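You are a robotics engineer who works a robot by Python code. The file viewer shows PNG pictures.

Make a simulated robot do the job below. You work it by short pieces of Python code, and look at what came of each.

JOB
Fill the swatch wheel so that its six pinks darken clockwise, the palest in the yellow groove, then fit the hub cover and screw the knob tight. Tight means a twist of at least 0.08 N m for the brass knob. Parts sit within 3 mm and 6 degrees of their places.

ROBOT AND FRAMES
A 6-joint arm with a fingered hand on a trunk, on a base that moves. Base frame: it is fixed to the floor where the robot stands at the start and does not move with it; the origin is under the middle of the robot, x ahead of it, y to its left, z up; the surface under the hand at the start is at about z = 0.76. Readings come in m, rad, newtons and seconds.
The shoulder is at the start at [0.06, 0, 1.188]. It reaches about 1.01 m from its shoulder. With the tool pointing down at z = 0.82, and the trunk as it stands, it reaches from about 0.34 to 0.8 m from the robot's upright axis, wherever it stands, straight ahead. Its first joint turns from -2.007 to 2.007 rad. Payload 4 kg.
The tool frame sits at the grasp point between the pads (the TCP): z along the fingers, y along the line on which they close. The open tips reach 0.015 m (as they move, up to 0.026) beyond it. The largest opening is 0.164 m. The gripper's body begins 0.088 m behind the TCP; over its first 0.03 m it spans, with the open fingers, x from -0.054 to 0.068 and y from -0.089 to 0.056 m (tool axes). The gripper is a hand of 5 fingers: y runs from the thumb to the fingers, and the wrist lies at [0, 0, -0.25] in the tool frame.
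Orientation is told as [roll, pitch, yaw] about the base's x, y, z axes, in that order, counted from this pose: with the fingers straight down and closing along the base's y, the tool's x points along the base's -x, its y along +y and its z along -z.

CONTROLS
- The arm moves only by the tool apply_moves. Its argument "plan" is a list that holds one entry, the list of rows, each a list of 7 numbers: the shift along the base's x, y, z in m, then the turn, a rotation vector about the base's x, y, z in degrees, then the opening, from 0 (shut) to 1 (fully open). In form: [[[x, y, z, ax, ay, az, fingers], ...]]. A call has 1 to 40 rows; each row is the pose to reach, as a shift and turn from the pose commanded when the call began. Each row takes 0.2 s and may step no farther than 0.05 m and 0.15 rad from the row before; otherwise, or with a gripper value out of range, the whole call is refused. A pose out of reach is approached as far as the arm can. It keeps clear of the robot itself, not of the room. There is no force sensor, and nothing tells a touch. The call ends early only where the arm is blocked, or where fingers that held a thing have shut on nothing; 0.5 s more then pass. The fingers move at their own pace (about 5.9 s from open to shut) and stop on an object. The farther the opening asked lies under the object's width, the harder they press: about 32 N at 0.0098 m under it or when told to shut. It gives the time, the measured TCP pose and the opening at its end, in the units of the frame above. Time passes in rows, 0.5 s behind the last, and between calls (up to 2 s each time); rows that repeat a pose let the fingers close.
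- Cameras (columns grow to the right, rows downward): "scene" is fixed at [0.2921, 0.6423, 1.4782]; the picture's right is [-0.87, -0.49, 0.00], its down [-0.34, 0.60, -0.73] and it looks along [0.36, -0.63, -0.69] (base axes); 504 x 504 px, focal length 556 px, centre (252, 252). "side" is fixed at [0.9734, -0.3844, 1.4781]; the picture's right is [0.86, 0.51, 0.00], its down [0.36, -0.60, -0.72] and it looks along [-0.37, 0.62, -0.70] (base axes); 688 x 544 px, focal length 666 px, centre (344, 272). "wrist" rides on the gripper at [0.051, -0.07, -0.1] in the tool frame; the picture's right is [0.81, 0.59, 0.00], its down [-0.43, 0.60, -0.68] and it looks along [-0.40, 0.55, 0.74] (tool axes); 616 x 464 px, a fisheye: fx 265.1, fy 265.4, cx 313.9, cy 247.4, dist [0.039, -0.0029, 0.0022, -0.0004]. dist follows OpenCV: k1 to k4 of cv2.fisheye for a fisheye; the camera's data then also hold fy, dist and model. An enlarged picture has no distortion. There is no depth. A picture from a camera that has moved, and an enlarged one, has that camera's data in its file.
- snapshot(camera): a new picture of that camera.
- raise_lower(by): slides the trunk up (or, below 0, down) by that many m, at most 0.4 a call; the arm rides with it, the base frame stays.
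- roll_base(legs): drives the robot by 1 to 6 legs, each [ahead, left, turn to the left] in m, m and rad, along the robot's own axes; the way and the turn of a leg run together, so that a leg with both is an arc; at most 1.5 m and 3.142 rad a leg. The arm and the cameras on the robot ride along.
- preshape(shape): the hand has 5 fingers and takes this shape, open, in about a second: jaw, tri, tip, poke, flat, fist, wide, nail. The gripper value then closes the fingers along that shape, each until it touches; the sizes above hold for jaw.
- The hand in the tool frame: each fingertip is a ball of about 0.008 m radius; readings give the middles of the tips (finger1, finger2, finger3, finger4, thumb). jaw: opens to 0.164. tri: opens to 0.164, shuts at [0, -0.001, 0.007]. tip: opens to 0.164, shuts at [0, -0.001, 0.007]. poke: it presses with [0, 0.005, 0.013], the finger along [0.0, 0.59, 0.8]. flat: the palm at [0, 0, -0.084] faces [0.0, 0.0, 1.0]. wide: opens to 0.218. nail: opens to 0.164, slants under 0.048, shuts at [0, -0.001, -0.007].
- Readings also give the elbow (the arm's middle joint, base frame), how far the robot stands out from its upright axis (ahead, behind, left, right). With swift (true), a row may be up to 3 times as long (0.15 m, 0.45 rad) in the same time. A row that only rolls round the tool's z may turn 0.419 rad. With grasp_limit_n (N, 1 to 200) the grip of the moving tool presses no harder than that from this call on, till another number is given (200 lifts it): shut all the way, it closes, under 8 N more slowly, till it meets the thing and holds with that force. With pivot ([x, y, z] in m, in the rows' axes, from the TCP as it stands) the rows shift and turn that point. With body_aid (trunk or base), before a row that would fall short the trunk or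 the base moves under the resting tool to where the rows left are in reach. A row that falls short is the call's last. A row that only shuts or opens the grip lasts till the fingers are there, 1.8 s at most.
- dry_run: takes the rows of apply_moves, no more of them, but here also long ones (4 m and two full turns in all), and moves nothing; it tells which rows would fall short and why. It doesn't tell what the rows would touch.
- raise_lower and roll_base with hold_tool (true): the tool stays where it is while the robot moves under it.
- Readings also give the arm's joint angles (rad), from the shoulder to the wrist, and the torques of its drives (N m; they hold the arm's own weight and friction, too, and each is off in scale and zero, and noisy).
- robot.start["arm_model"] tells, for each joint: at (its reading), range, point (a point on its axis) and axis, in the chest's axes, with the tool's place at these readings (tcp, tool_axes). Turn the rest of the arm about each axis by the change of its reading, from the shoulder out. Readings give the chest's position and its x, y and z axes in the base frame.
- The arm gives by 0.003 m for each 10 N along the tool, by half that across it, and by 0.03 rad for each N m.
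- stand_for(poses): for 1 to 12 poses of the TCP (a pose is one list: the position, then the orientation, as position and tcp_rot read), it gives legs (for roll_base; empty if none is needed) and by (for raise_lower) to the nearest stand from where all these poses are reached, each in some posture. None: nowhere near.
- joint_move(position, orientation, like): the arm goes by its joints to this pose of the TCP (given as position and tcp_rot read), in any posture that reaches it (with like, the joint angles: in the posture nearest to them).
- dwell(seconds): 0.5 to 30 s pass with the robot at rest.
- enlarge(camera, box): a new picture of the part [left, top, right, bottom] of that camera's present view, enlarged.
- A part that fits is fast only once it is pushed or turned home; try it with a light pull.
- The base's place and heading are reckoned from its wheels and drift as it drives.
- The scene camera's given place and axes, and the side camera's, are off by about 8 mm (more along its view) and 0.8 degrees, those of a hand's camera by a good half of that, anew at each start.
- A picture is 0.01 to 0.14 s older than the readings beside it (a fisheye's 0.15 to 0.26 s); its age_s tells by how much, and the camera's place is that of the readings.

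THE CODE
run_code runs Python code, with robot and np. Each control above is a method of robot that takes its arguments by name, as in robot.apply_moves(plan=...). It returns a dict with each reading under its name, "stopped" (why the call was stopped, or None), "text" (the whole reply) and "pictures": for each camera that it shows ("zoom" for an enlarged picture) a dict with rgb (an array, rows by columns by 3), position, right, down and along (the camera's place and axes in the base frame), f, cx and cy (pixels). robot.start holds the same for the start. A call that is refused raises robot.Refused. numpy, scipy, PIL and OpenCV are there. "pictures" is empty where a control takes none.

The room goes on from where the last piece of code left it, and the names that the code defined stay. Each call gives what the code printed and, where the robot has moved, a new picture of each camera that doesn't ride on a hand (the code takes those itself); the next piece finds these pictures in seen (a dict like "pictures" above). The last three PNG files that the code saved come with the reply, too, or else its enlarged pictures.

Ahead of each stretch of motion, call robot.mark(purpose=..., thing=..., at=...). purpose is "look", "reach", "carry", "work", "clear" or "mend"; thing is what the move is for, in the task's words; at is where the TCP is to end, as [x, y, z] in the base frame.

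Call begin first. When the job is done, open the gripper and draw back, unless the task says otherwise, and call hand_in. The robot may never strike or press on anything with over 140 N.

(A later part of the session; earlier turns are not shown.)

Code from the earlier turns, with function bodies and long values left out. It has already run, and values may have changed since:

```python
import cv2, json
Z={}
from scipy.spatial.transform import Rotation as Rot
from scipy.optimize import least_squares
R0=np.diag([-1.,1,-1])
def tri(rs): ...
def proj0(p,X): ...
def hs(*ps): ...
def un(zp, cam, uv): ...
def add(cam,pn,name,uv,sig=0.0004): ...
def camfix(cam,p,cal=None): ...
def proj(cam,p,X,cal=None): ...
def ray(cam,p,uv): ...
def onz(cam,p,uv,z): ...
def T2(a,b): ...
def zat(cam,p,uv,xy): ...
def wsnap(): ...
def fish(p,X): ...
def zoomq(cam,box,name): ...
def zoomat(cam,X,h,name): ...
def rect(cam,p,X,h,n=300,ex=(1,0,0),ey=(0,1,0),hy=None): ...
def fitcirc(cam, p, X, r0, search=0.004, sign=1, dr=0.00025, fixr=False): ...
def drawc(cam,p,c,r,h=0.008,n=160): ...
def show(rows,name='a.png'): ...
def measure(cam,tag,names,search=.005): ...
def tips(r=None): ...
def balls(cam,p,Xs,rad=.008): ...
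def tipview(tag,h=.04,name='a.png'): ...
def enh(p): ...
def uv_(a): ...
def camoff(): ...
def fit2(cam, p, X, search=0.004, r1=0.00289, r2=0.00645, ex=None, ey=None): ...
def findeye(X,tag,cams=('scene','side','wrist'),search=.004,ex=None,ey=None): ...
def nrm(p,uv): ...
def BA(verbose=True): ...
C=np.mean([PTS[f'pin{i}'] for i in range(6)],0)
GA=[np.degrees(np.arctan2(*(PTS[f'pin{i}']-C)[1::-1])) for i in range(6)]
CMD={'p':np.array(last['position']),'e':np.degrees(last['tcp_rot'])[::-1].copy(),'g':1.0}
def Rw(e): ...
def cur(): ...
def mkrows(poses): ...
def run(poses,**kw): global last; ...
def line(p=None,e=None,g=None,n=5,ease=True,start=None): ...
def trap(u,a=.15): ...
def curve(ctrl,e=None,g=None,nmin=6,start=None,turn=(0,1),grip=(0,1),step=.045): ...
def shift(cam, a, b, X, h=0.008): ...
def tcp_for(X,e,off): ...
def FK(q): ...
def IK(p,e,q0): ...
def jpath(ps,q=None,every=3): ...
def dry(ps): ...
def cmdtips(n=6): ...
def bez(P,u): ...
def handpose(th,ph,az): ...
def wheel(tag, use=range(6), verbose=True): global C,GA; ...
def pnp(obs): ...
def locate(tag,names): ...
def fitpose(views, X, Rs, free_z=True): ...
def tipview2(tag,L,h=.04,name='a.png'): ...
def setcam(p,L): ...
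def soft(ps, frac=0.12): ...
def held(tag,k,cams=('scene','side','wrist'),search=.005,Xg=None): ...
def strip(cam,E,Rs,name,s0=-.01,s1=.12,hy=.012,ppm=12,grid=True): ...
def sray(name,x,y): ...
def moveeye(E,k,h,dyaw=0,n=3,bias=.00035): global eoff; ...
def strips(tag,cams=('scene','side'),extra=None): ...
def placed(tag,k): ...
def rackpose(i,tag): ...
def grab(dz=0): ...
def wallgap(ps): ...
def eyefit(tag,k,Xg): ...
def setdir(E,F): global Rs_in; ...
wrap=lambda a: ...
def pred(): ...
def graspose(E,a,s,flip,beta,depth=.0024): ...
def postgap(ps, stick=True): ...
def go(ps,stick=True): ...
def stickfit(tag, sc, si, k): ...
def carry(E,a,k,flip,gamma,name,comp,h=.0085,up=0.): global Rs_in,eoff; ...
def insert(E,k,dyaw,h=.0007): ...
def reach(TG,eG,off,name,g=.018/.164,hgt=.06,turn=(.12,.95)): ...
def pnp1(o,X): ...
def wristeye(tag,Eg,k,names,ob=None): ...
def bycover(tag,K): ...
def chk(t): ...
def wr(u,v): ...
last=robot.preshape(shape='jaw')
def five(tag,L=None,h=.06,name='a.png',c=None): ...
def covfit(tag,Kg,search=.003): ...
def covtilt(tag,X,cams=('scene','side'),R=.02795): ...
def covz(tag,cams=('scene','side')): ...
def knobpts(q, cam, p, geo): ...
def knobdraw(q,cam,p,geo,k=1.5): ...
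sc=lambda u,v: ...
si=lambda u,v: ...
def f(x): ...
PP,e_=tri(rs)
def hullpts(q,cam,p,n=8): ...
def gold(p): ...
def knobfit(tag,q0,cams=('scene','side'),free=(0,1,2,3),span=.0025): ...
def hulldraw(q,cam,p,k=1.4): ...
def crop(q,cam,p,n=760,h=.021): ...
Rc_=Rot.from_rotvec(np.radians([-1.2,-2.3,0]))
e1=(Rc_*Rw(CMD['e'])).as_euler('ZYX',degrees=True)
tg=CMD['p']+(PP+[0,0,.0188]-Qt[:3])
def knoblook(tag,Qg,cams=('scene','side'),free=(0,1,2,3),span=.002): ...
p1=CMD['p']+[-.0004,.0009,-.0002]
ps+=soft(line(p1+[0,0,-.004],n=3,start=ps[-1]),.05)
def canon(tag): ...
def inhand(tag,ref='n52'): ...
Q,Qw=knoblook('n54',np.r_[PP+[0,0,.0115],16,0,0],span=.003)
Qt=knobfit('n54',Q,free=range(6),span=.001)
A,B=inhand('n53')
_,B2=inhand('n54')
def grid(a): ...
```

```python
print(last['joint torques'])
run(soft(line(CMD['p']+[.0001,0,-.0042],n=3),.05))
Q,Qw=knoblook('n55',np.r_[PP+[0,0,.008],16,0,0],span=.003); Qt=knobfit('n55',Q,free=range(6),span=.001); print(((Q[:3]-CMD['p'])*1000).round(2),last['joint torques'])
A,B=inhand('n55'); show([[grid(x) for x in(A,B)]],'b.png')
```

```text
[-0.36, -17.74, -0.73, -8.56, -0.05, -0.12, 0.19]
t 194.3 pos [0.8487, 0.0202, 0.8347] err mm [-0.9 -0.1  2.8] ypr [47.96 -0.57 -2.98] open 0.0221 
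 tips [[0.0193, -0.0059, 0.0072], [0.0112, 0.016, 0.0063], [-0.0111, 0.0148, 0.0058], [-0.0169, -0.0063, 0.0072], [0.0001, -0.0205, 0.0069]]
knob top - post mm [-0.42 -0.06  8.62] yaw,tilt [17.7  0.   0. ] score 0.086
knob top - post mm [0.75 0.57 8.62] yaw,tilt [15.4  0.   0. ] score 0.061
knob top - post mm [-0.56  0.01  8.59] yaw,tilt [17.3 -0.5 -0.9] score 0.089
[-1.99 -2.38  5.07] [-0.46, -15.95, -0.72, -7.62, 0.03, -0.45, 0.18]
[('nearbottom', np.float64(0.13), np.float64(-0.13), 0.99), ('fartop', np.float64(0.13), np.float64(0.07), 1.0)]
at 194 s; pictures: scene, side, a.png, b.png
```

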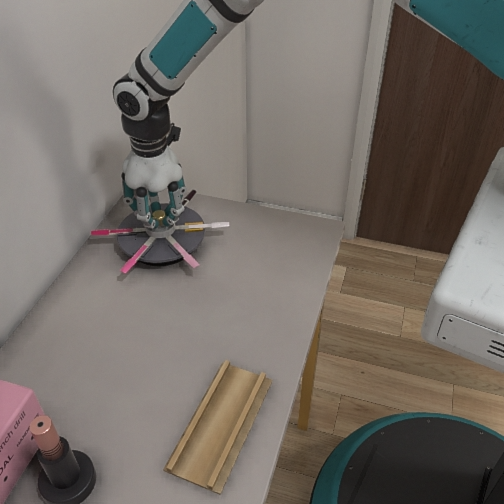

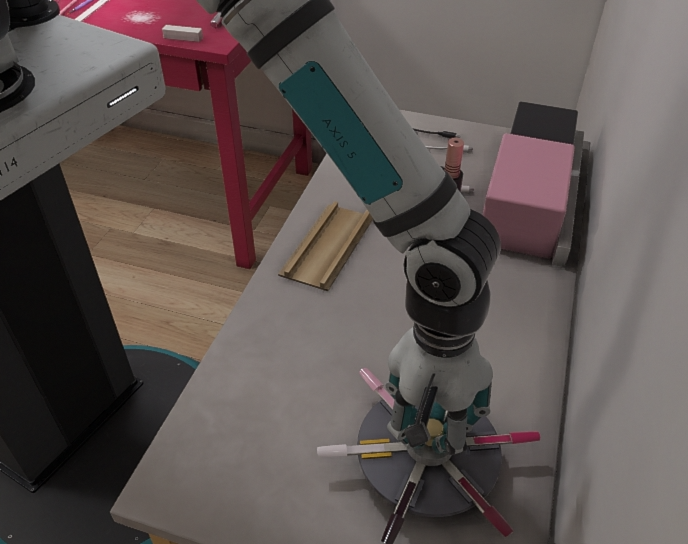

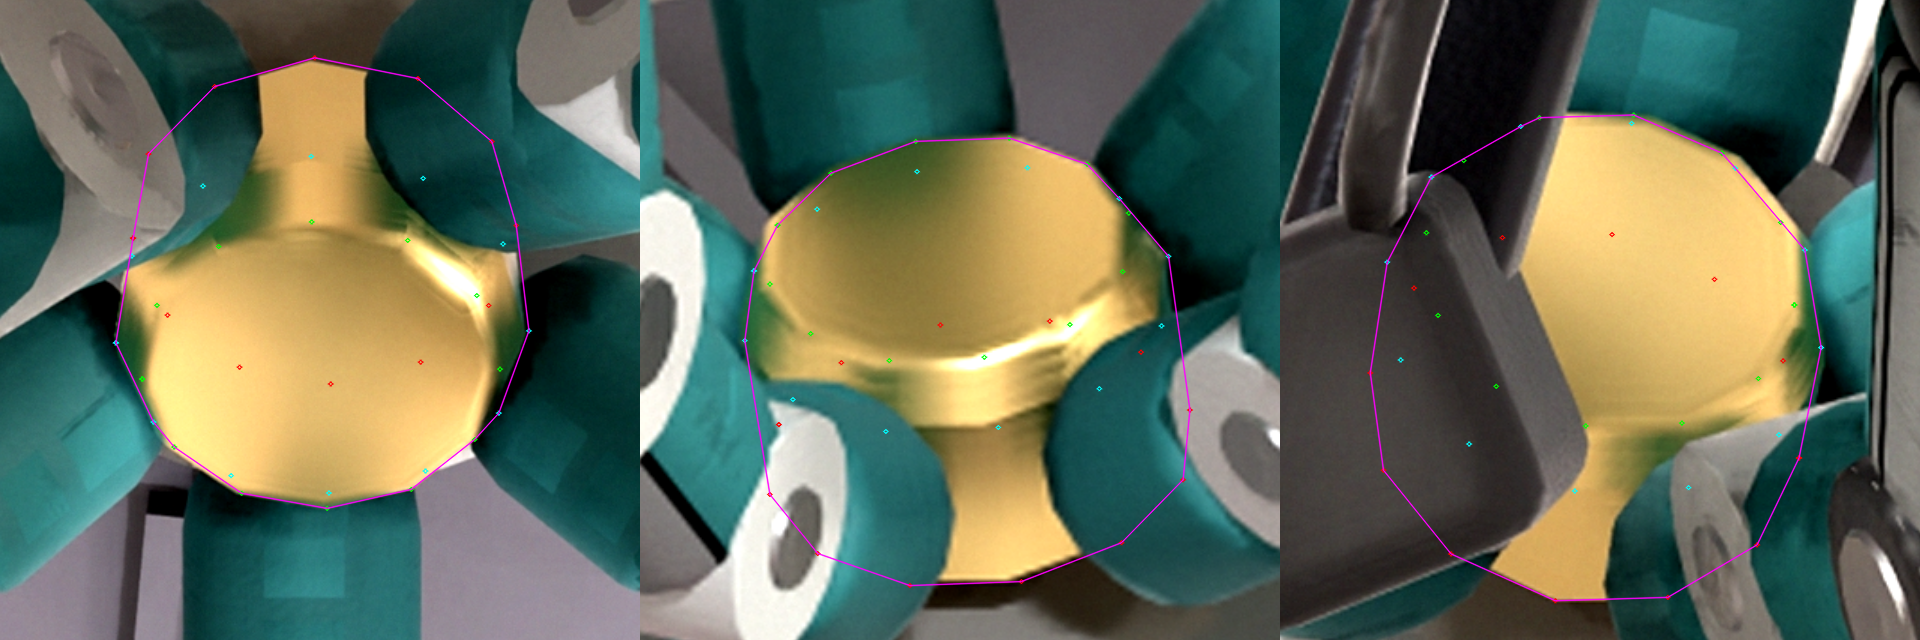

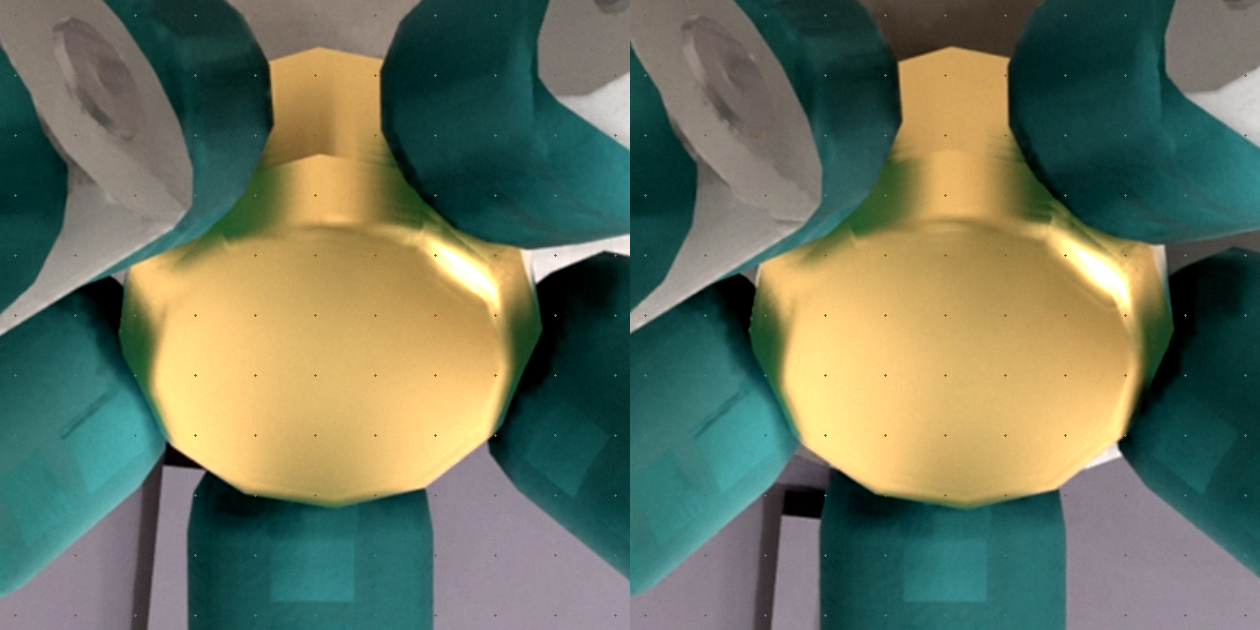

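```python
def wheelmove(tag):
    obs=[]; feats=[]
    for cam in('scene','side'): zoomat(cam,C,.10,f'{tag}W_{cam}')
    for i in range(6):
        u,v=uv_(GA[i])
        for sg in(-1,1):
            X=C+.078*u+sg*.0105*v; X[2]=.80; feats.append(X)
    for X in feats:
        for cam in('scene','side'):
            s,q=shift(cam,f'ref_{cam}',f'{tag}W_{cam}',X,.006)
            if q>.85: obs.append((X,camfix(cam,Z[f'ref_{cam}'])[1][:2],s/1000))
    if len(obs)<3: print('wheel: no match'); return None
    f=lambda x:np.concatenate([Rc@(np.array([x[0],x[1],0])+x[2]*np.cross([0,0,1],X-C))-s for X,Rc,s in obs])
    s=least_squares(f,np.zeros(3),loss='soft_l1',f_scale=.0001); x=s.x
    print('wheel moved mm',(x[:2]*1000).round(2),'deg',np.degrees(x[2]).round(2),'n',len(obs),'res',np.median(np.abs(s.fun)).round(5)); return x
wheelmove('n55')
tg=np.array([.8495,.0197,CMD['p'][2]-.0004])
robot.mark(purpose='work',thing='brass knob',at=[.8495,.0197,.829])
ps=curve([tg],e=[-24,0,0],nmin=8); print(len(ps)); dry(ps); run(soft(ps))
Q,Qw=knoblook('n56',np.r_[PP+[0,0,.008],17-72,0,0],span=.002); Qt=knobfit('n56',Q,free=range(6),span=.001); print(((Q[:3]-CMD['p'])*1000).round(2),last['joint torques'])
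A,B=inhand('n56'); show([[grid(x) for x in(A,B)]],'b.png'); wheelmove('n56')
```

```text
wheel moved mm [-0.02 -0.02] deg -0.01 n 16 res 3e-05
11
11 every row is in reach
t 197.1 pos [0.8487, 0.0188, 0.835] err mm [-0.8 -0.9  3.5] ypr [-23.95  -0.11  -0.69] open 0.0236 
 tips [[0.0188, -0.0053, 0.0055], [0.0121, 0.0155, 0.0057], [-0.0111, 0.0148, 0.0058], [-0.0169, -0.0063, 0.0072], [-0.0001, -0.019, 0.0061]]
knob top - post mm [-0.23  0.07  8.49] yaw,tilt [-59.2   0.    0. ] score 0.109
knob top - post mm [ 0.13 -0.42  8.49] yaw,tilt [-63.   0.   0.] score 0.047
knob top - post mm [0.1  0.75 8.35] yaw,tilt [-57.2  -3.4   0.6] score 0.111
[-1.68 -1.67  5.35] [0.63, -16.52, -0.64, -6.76, -0.01, -0.13, 0.14]
[('nearbottom', np.float64(-0.07), np.float64(0.27), 1.0), ('fartop', np.float64(-0.27), np.float64(0.53), 0.99)]
wheel moved mm [-0.01 -0.02] deg -0.02 n 17 res 3e-05
at 197 s; pictures: scene, side, a.png, b.png
```

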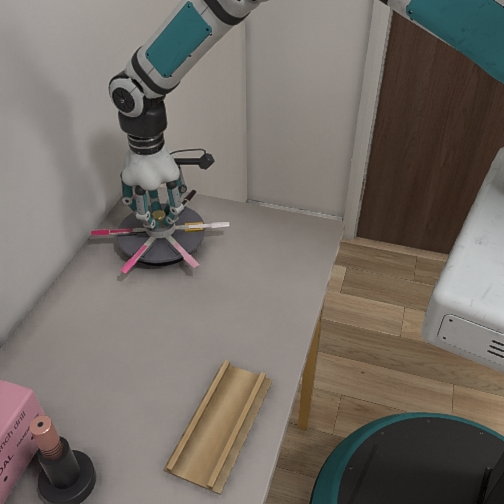

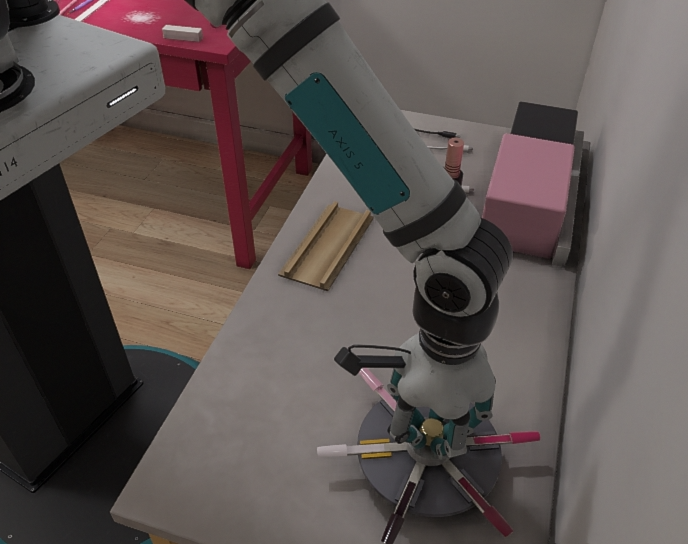

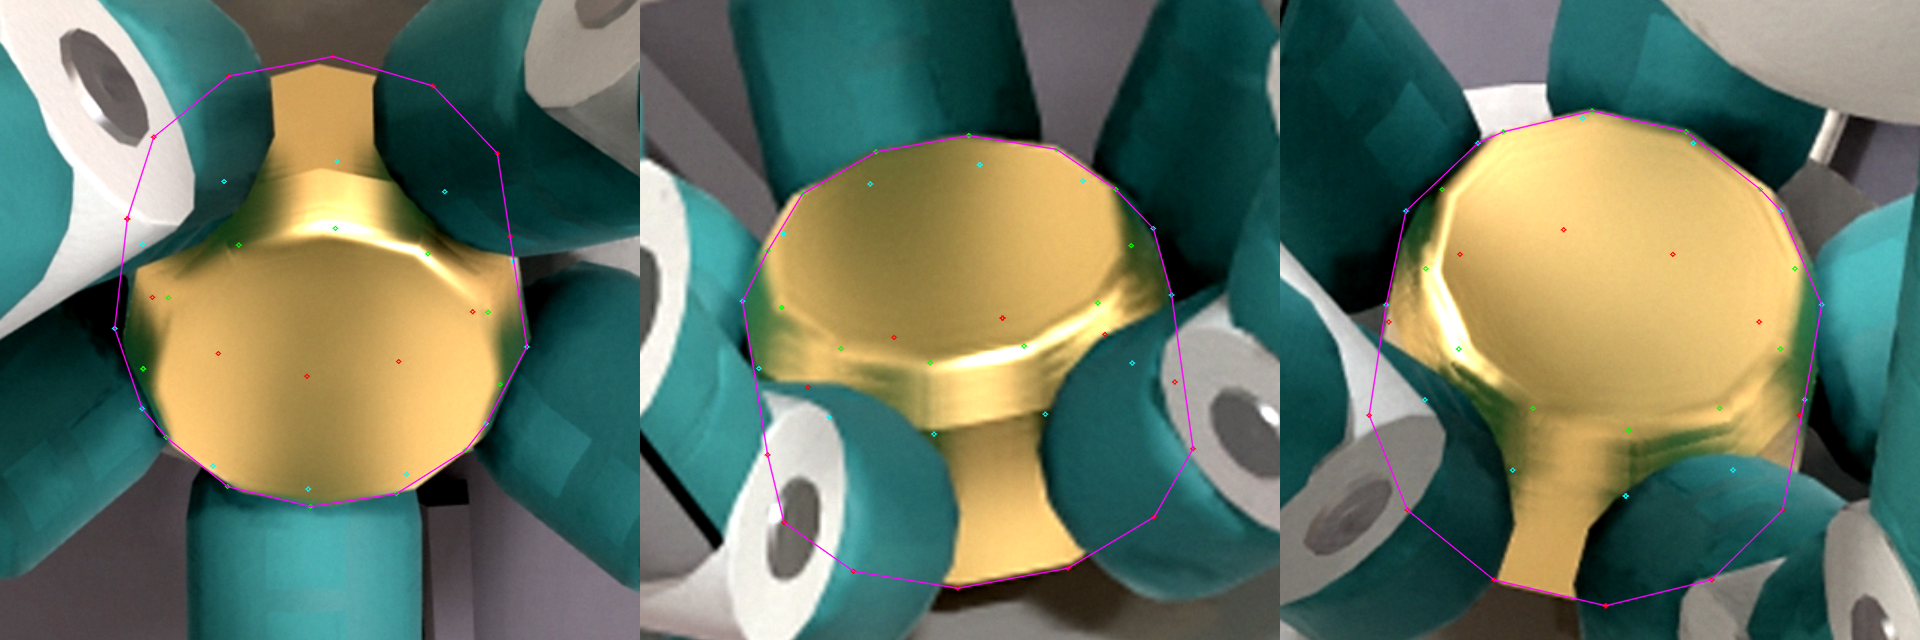

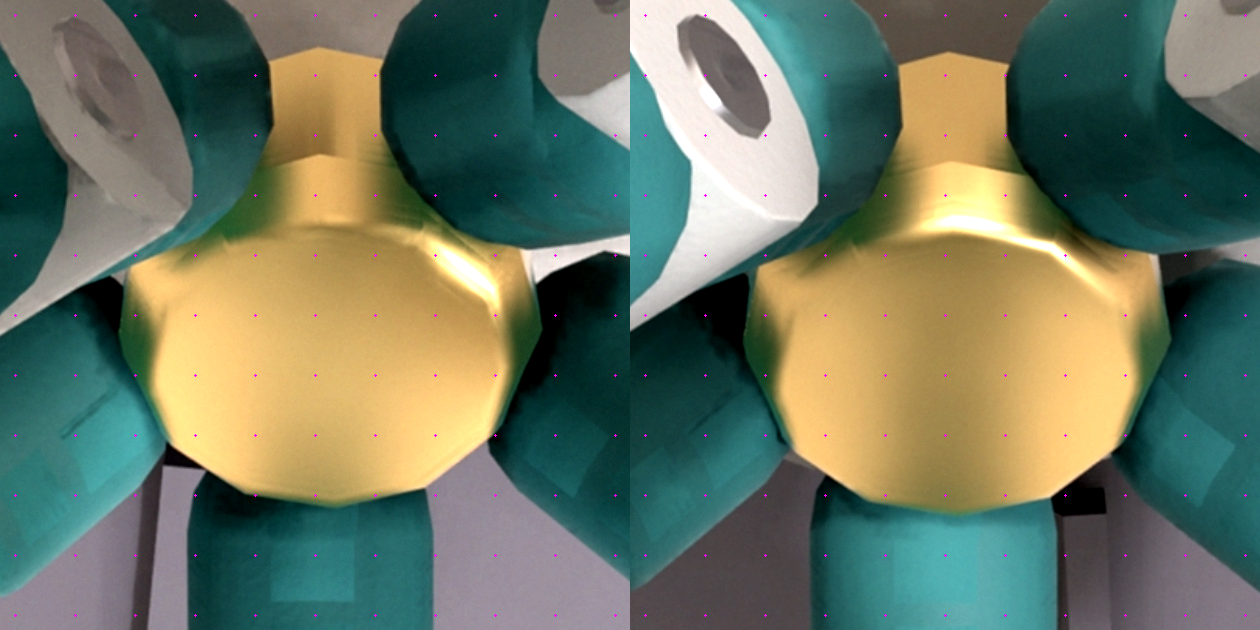

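```python
def rollrows(dy,dz=0,g=None,start=None,mx=23.8):
    s=start or cur(); g=s[2] if g is None else g
    n=max(2,int(np.ceil(abs(dy)/mx+1))); w=np.ones(n); w[0]=w[-1]=.5; u=np.cumsum(w)/w.sum()
    return [(s[0]+[0,0,dz*x],s[1]+[dy*x,0,0],g) for x in u]
def after(tag,Qg):
    Q,Qw=knoblook(tag,Qg,span=.0015); print('knob-cmd',((Q[:3]-CMD['p'])*1000).round(2),last['joint torques'],last.get("joints allow a turn about the tool's z of"))
    A,B=inhand(tag); show([[grid(x) for x in(A,B)]],'b.png'); return Q,wheelmove(tag)
run(rollrows(-72,-.0002))
Q,wm=after('n57',np.r_[PP+[0,0,.008],Q[3]-72,0,0])
```

```text
t 198.5 pos [0.8478, 0.0187, 0.834] err mm [-1.7 -1.   2.7] ypr [-96.03  -0.17  -0.29] open 0.0237 
 tips [[0.0188, -0.0053, 0.0055], [0.0122, 0.0152, 0.0057], [-0.0111, 0.0148, 0.0058], [-0.0176, -0.0052, 0.0073], [-0.0001, -0.019, 0.0061]]
knob top - post mm [-0.29 -0.05  8.25] yaw,tilt [-127.3    0.     0. ] score 0.11
knob top - post mm [0.53 0.92 8.25] yaw,tilt [-125.7    0.     0. ] score 0.065
knob-cmd [-1.74 -1.79  5.31] [-1.29, -16.44, -0.66, -8.45, 0.46, -0.67, 0.18] [2.793, -3.142]
[('nearbottom', np.float64(-0.07), np.float64(0.4), 0.93), ('fartop', np.float64(-0.33), np.float64(0.67), 0.99)]
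wheel moved mm [-0.   -0.01] deg -0.01 n 16 res 4e-05
at 199 s; pictures: scene, side, a.png, b.png
```

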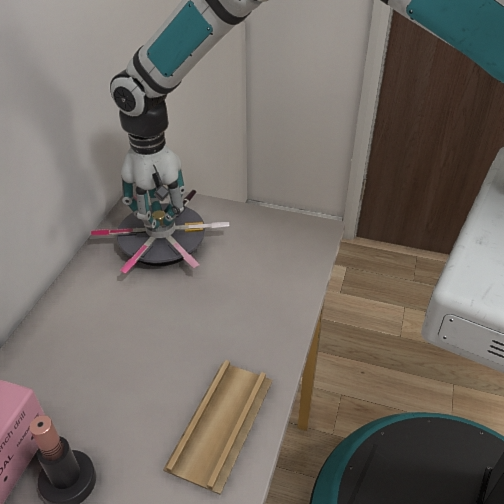

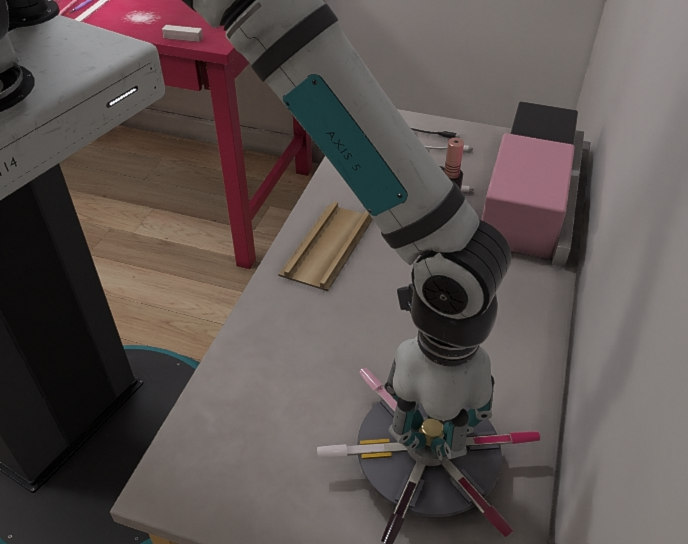

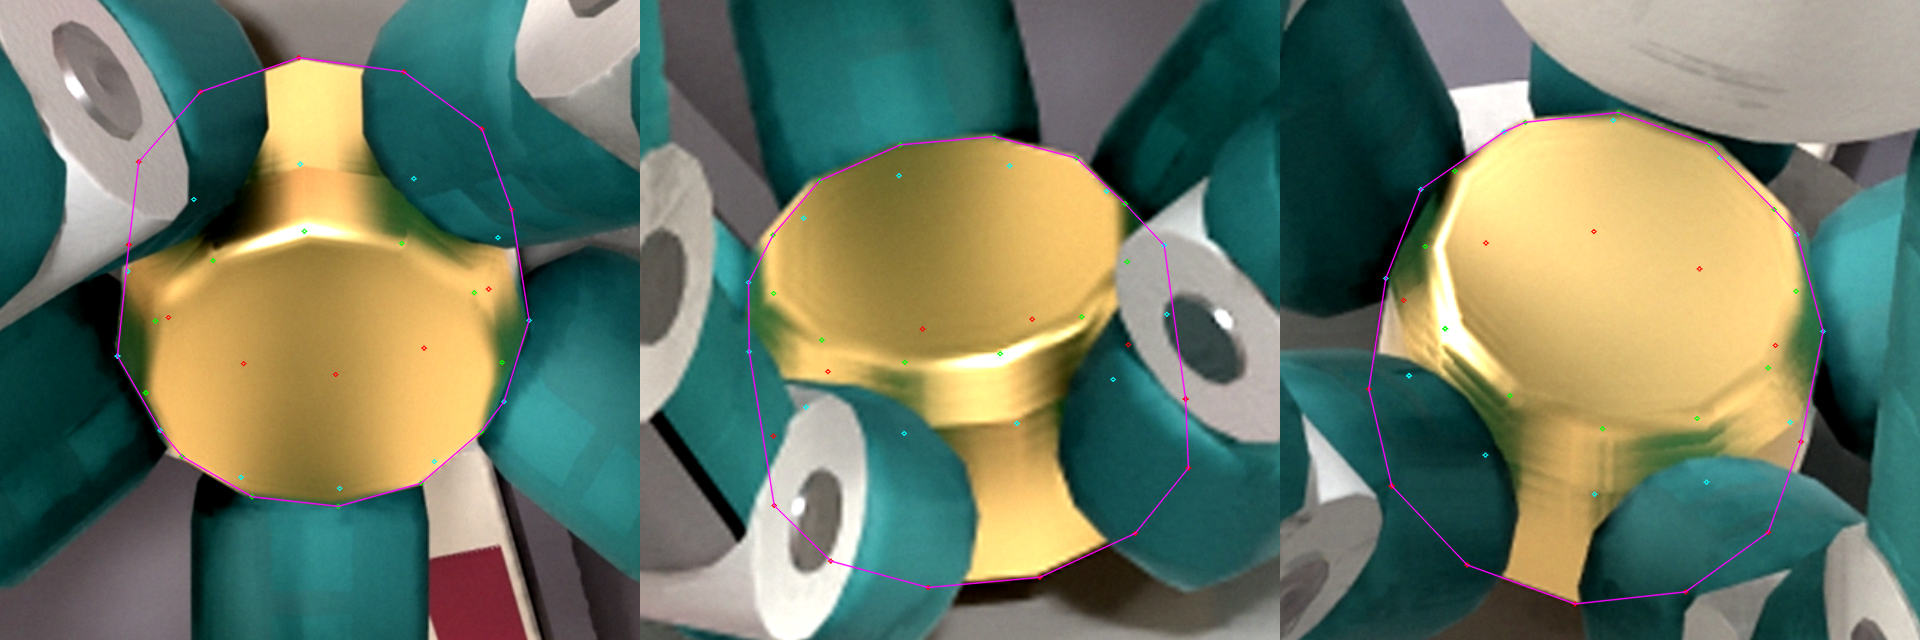

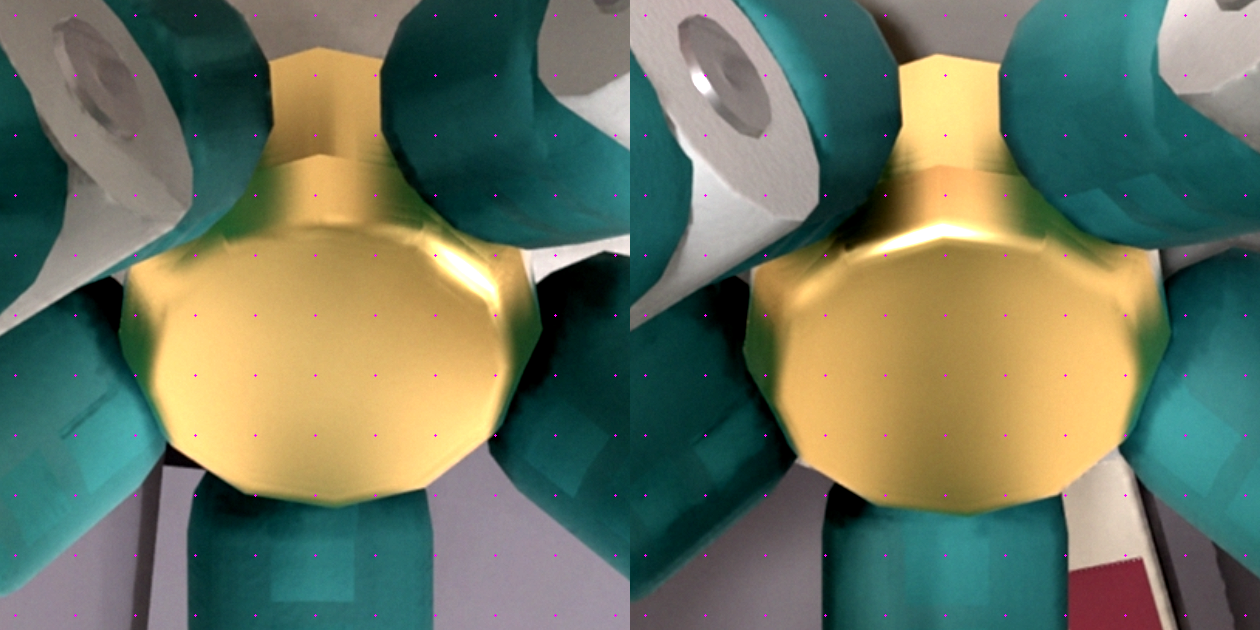

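```python
ps=rollrows(-156,-.0004); dry(ps); run(ps)
Q,wm=after('n58',np.r_[PP+[0,0,.0078],Q[3]-156,0,0])
```

```text
8 every row is in reach
t 200.6 pos [0.8487, 0.0196, 0.8338] err mm [-0.8 -0.1  2.9] ypr [108.23   0.    -0.57] open 0.0227 
 tips [[0.0181, -0.0051, 0.0062], [0.0119, 0.0163, 0.0062], [-0.0122, 0.016, 0.0056], [-0.0176, -0.0052, 0.007], [-0.0001, -0.019, 0.0061]]
knob top - post mm [-0.19  0.11  7.88] yaw,tilt [-286.    0.    0.] score 0.106
knob top - post mm [-0.77  1.39  7.88] yaw,tilt [-282.2    0.     0. ] score 0.069
knob-cmd [-1.63 -1.63  5.33] [1.65, -16.94, -0.71, -8.58, -0.36, -1.01, 0.14] [0.175, -5.76]
[('nearbottom', np.float64(0.27), np.float64(0.93), 0.97), ('fartop', np.float64(-0.2), np.float64(1.27), 1.0)]
wheel moved mm [ 0.   -0.01] deg -0.02 n 17 res 3e-05
at 201 s; pictures: scene, side, a.png, b.png
```

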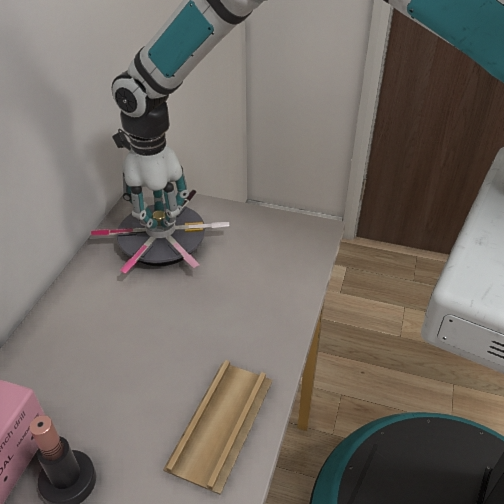

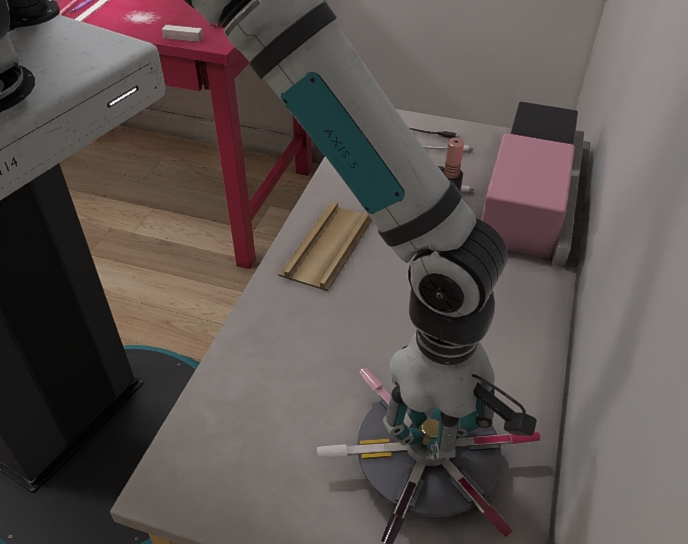

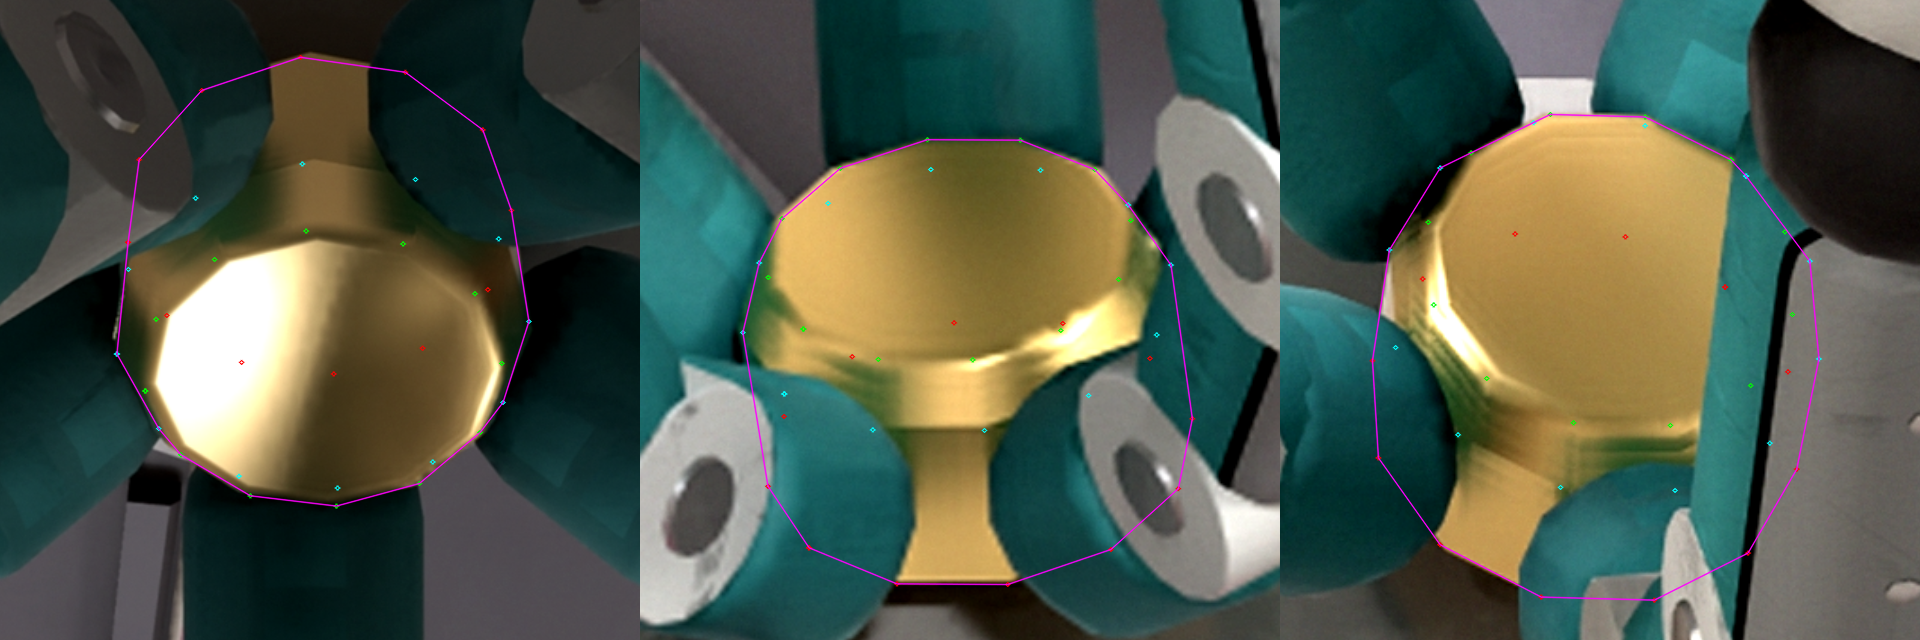

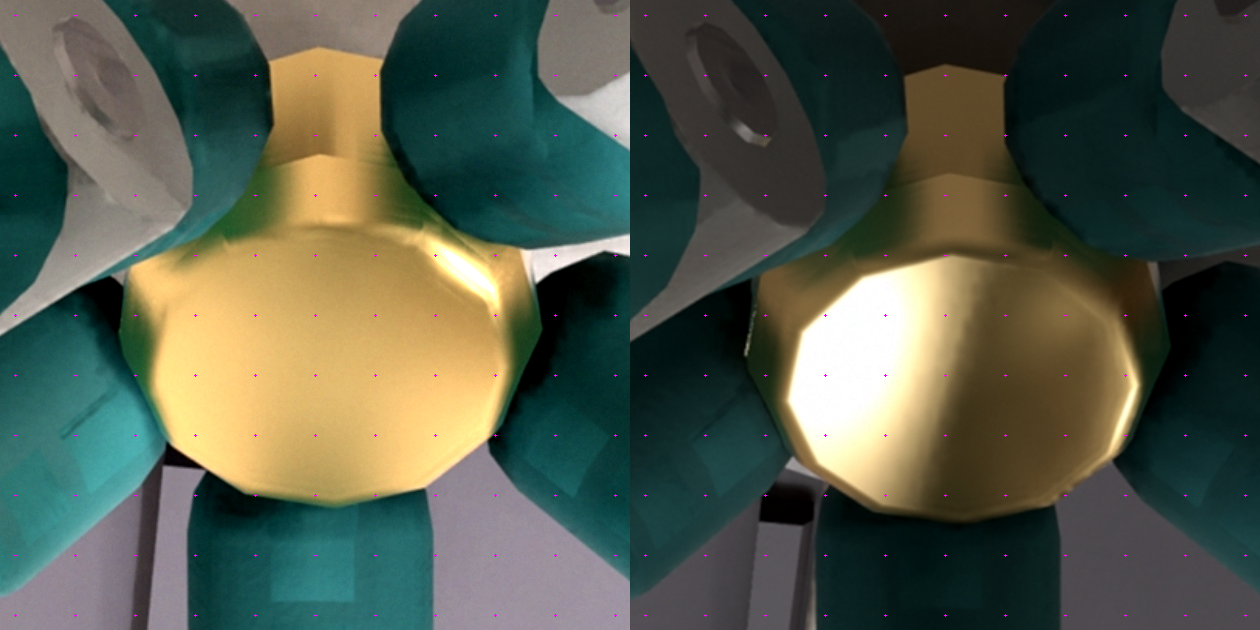

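```python
TURNED=300
def mkrows(poses):
    R00=Rw(CMD['e']); out=[]
    for p,e,g in poses:
        rv=[0,0,e[0]-CMD['e'][0]] if np.allclose(np.array(e)[1:],CMD['e'][1:]) else np.degrees((Rw(e)*R00.inv()).as_rotvec())
        out.append([*map(float,np.array(p)-CMD['p']),*map(float,rv),float(g)])
    return out
GO=.036/.164
def regrip(ztop,yaw=76,lim=4,dz=-.0015):
    p1=CMD['p'].copy(); p1[2]=ztop-.003
    ps=[(p1,CMD['e'],0),(p1,CMD['e'],GO)]
    ps+=rollrows(yaw-CMD['e'][0],ztop+dz-p1[2],start=ps[-1]); ps+=[(ps[-1][0],ps[-1][1],0)]
    dry(ps); run(ps,grasp_limit_n=lim)
regrip(Q[2])
Q,wm=after('n59',Q)
```

```text
18 every row is in reach
t 206.4 pos [0.8478, 0.0188, 0.8357] err mm [-1.7 -0.9  0.9] ypr [76.03  0.17 -0.34] open 0.023 
 tips [[0.0178, -0.0064, 0.0068], [0.012, 0.0157, 0.0071], [-0.0128, 0.0162, 0.0071], [-0.0185, -0.0061, 0.0056], [0.0002, -0.0182, 0.0068]]
knob top - post mm [-0.25  0.34  7.89] yaw,tilt [-283.8    0.     0. ] score 0.065
knob top - post mm [ 0.79 -0.53  7.89] yaw,tilt [-282.7    0.     0. ] score 0.066
knob-cmd [-1.7  -1.4   1.51] [-0.28, -18.58, -0.77, -8.33, 0.14, -0.15, 0.16] [5.76, 0.0]
[('nearbottom', np.float64(-0.67), np.float64(0.13), 0.96), ('fartop', np.float64(-0.73), np.float64(0.07), 0.99)]
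wheel moved mm [0.01 0.01] deg -0.01 n 15 res 3e-05
at 206 s; pictures: scene, side, a.png, b.png
```

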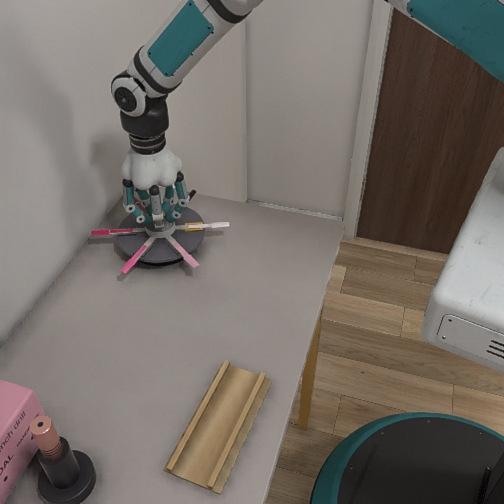

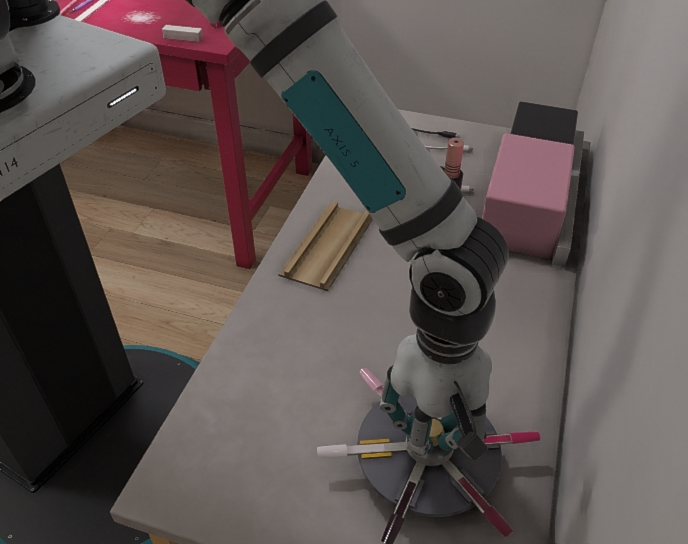

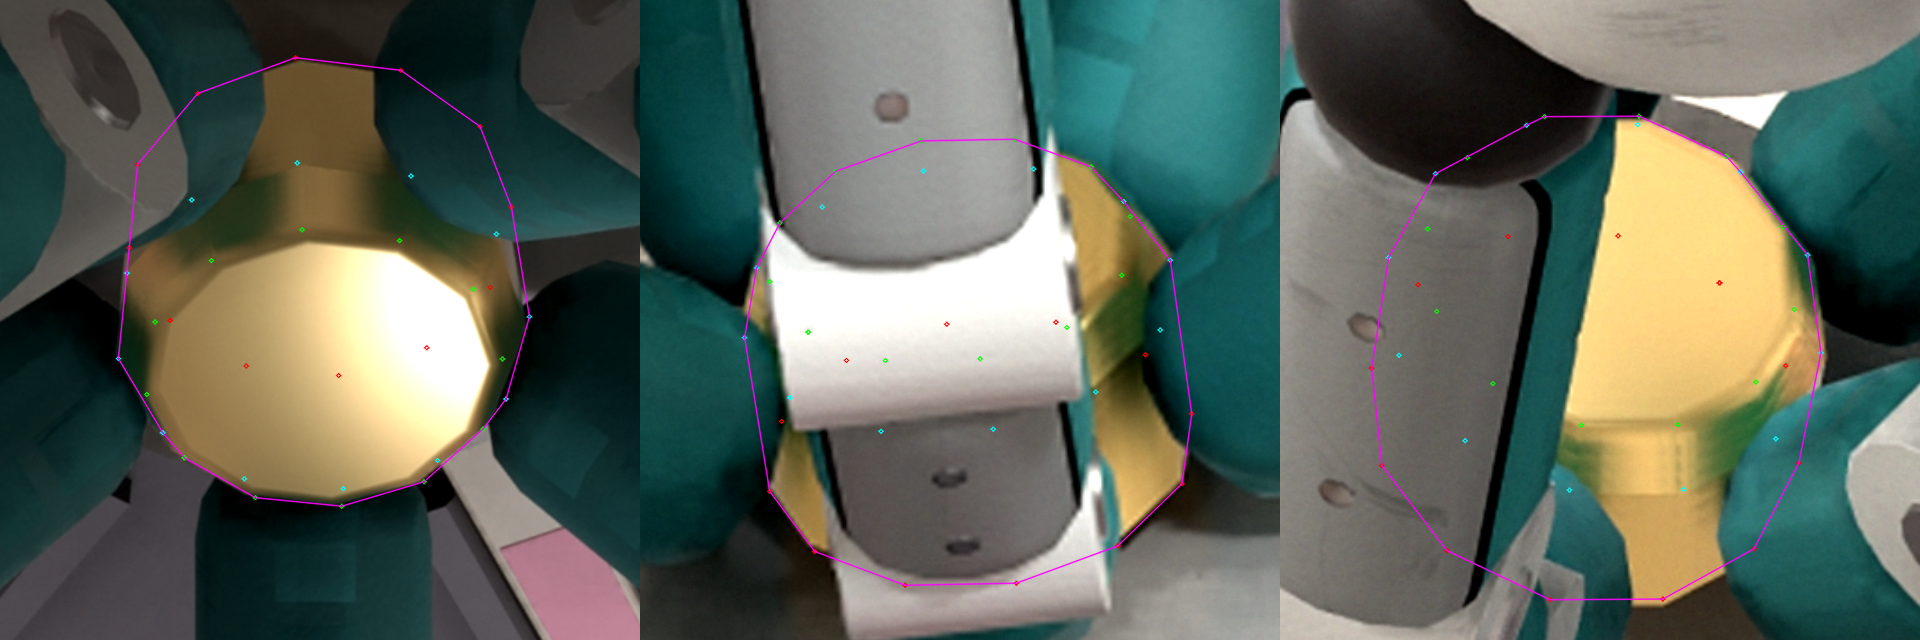

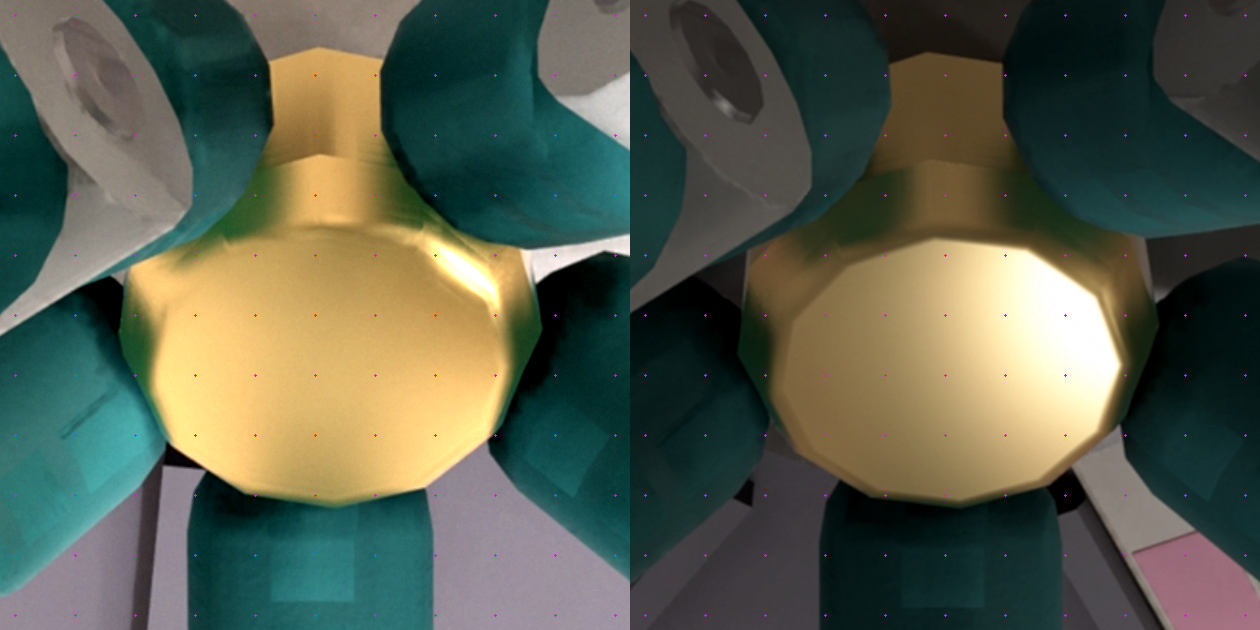

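```python
ps=rollrows(-172,-.0022); dry(ps); run(ps); TURNED+=172
Q,wm=after('n60',np.r_[PP+[0,0,.0074],Q[3]-172,0,0])
```

```text
9 every row is in reach
t 208.6 pos [0.8489, 0.0192, 0.8341] err mm [-0.6 -0.5  1.5] ypr [-96.26   0.06  -0.69] open 0.0236 
 tips [[0.0178, -0.0064, 0.0068], [0.0116, 0.0151, 0.0076], [-0.0122, 0.0162, 0.0063], [-0.0192, -0.007, 0.0052], [0.0005, -0.0193, 0.006]]
knob top - post mm [-0.31 -0.11  7.33] yaw,tilt [-456.5    0.     0. ] score 0.107
knob top - post mm [0.03 2.05 7.33] yaw,tilt [-456.    0.    0.] score 0.06
knob-cmd [-1.76 -1.85  3.15] [-0.18, -18.23, -0.76, -7.89, 0.19, -0.23, 0.15] [2.793, -3.142]
[('nearbottom', np.float64(-0.13), np.float64(0.93), 0.79), ('fartop', np.float64(-1.4), np.float64(0.8), 0.99)]
wheel moved mm [0.02 0.  ] deg -0.01 n 16 res 3e-05
at 209 s; pictures: scene, side, a.png, b.png
```

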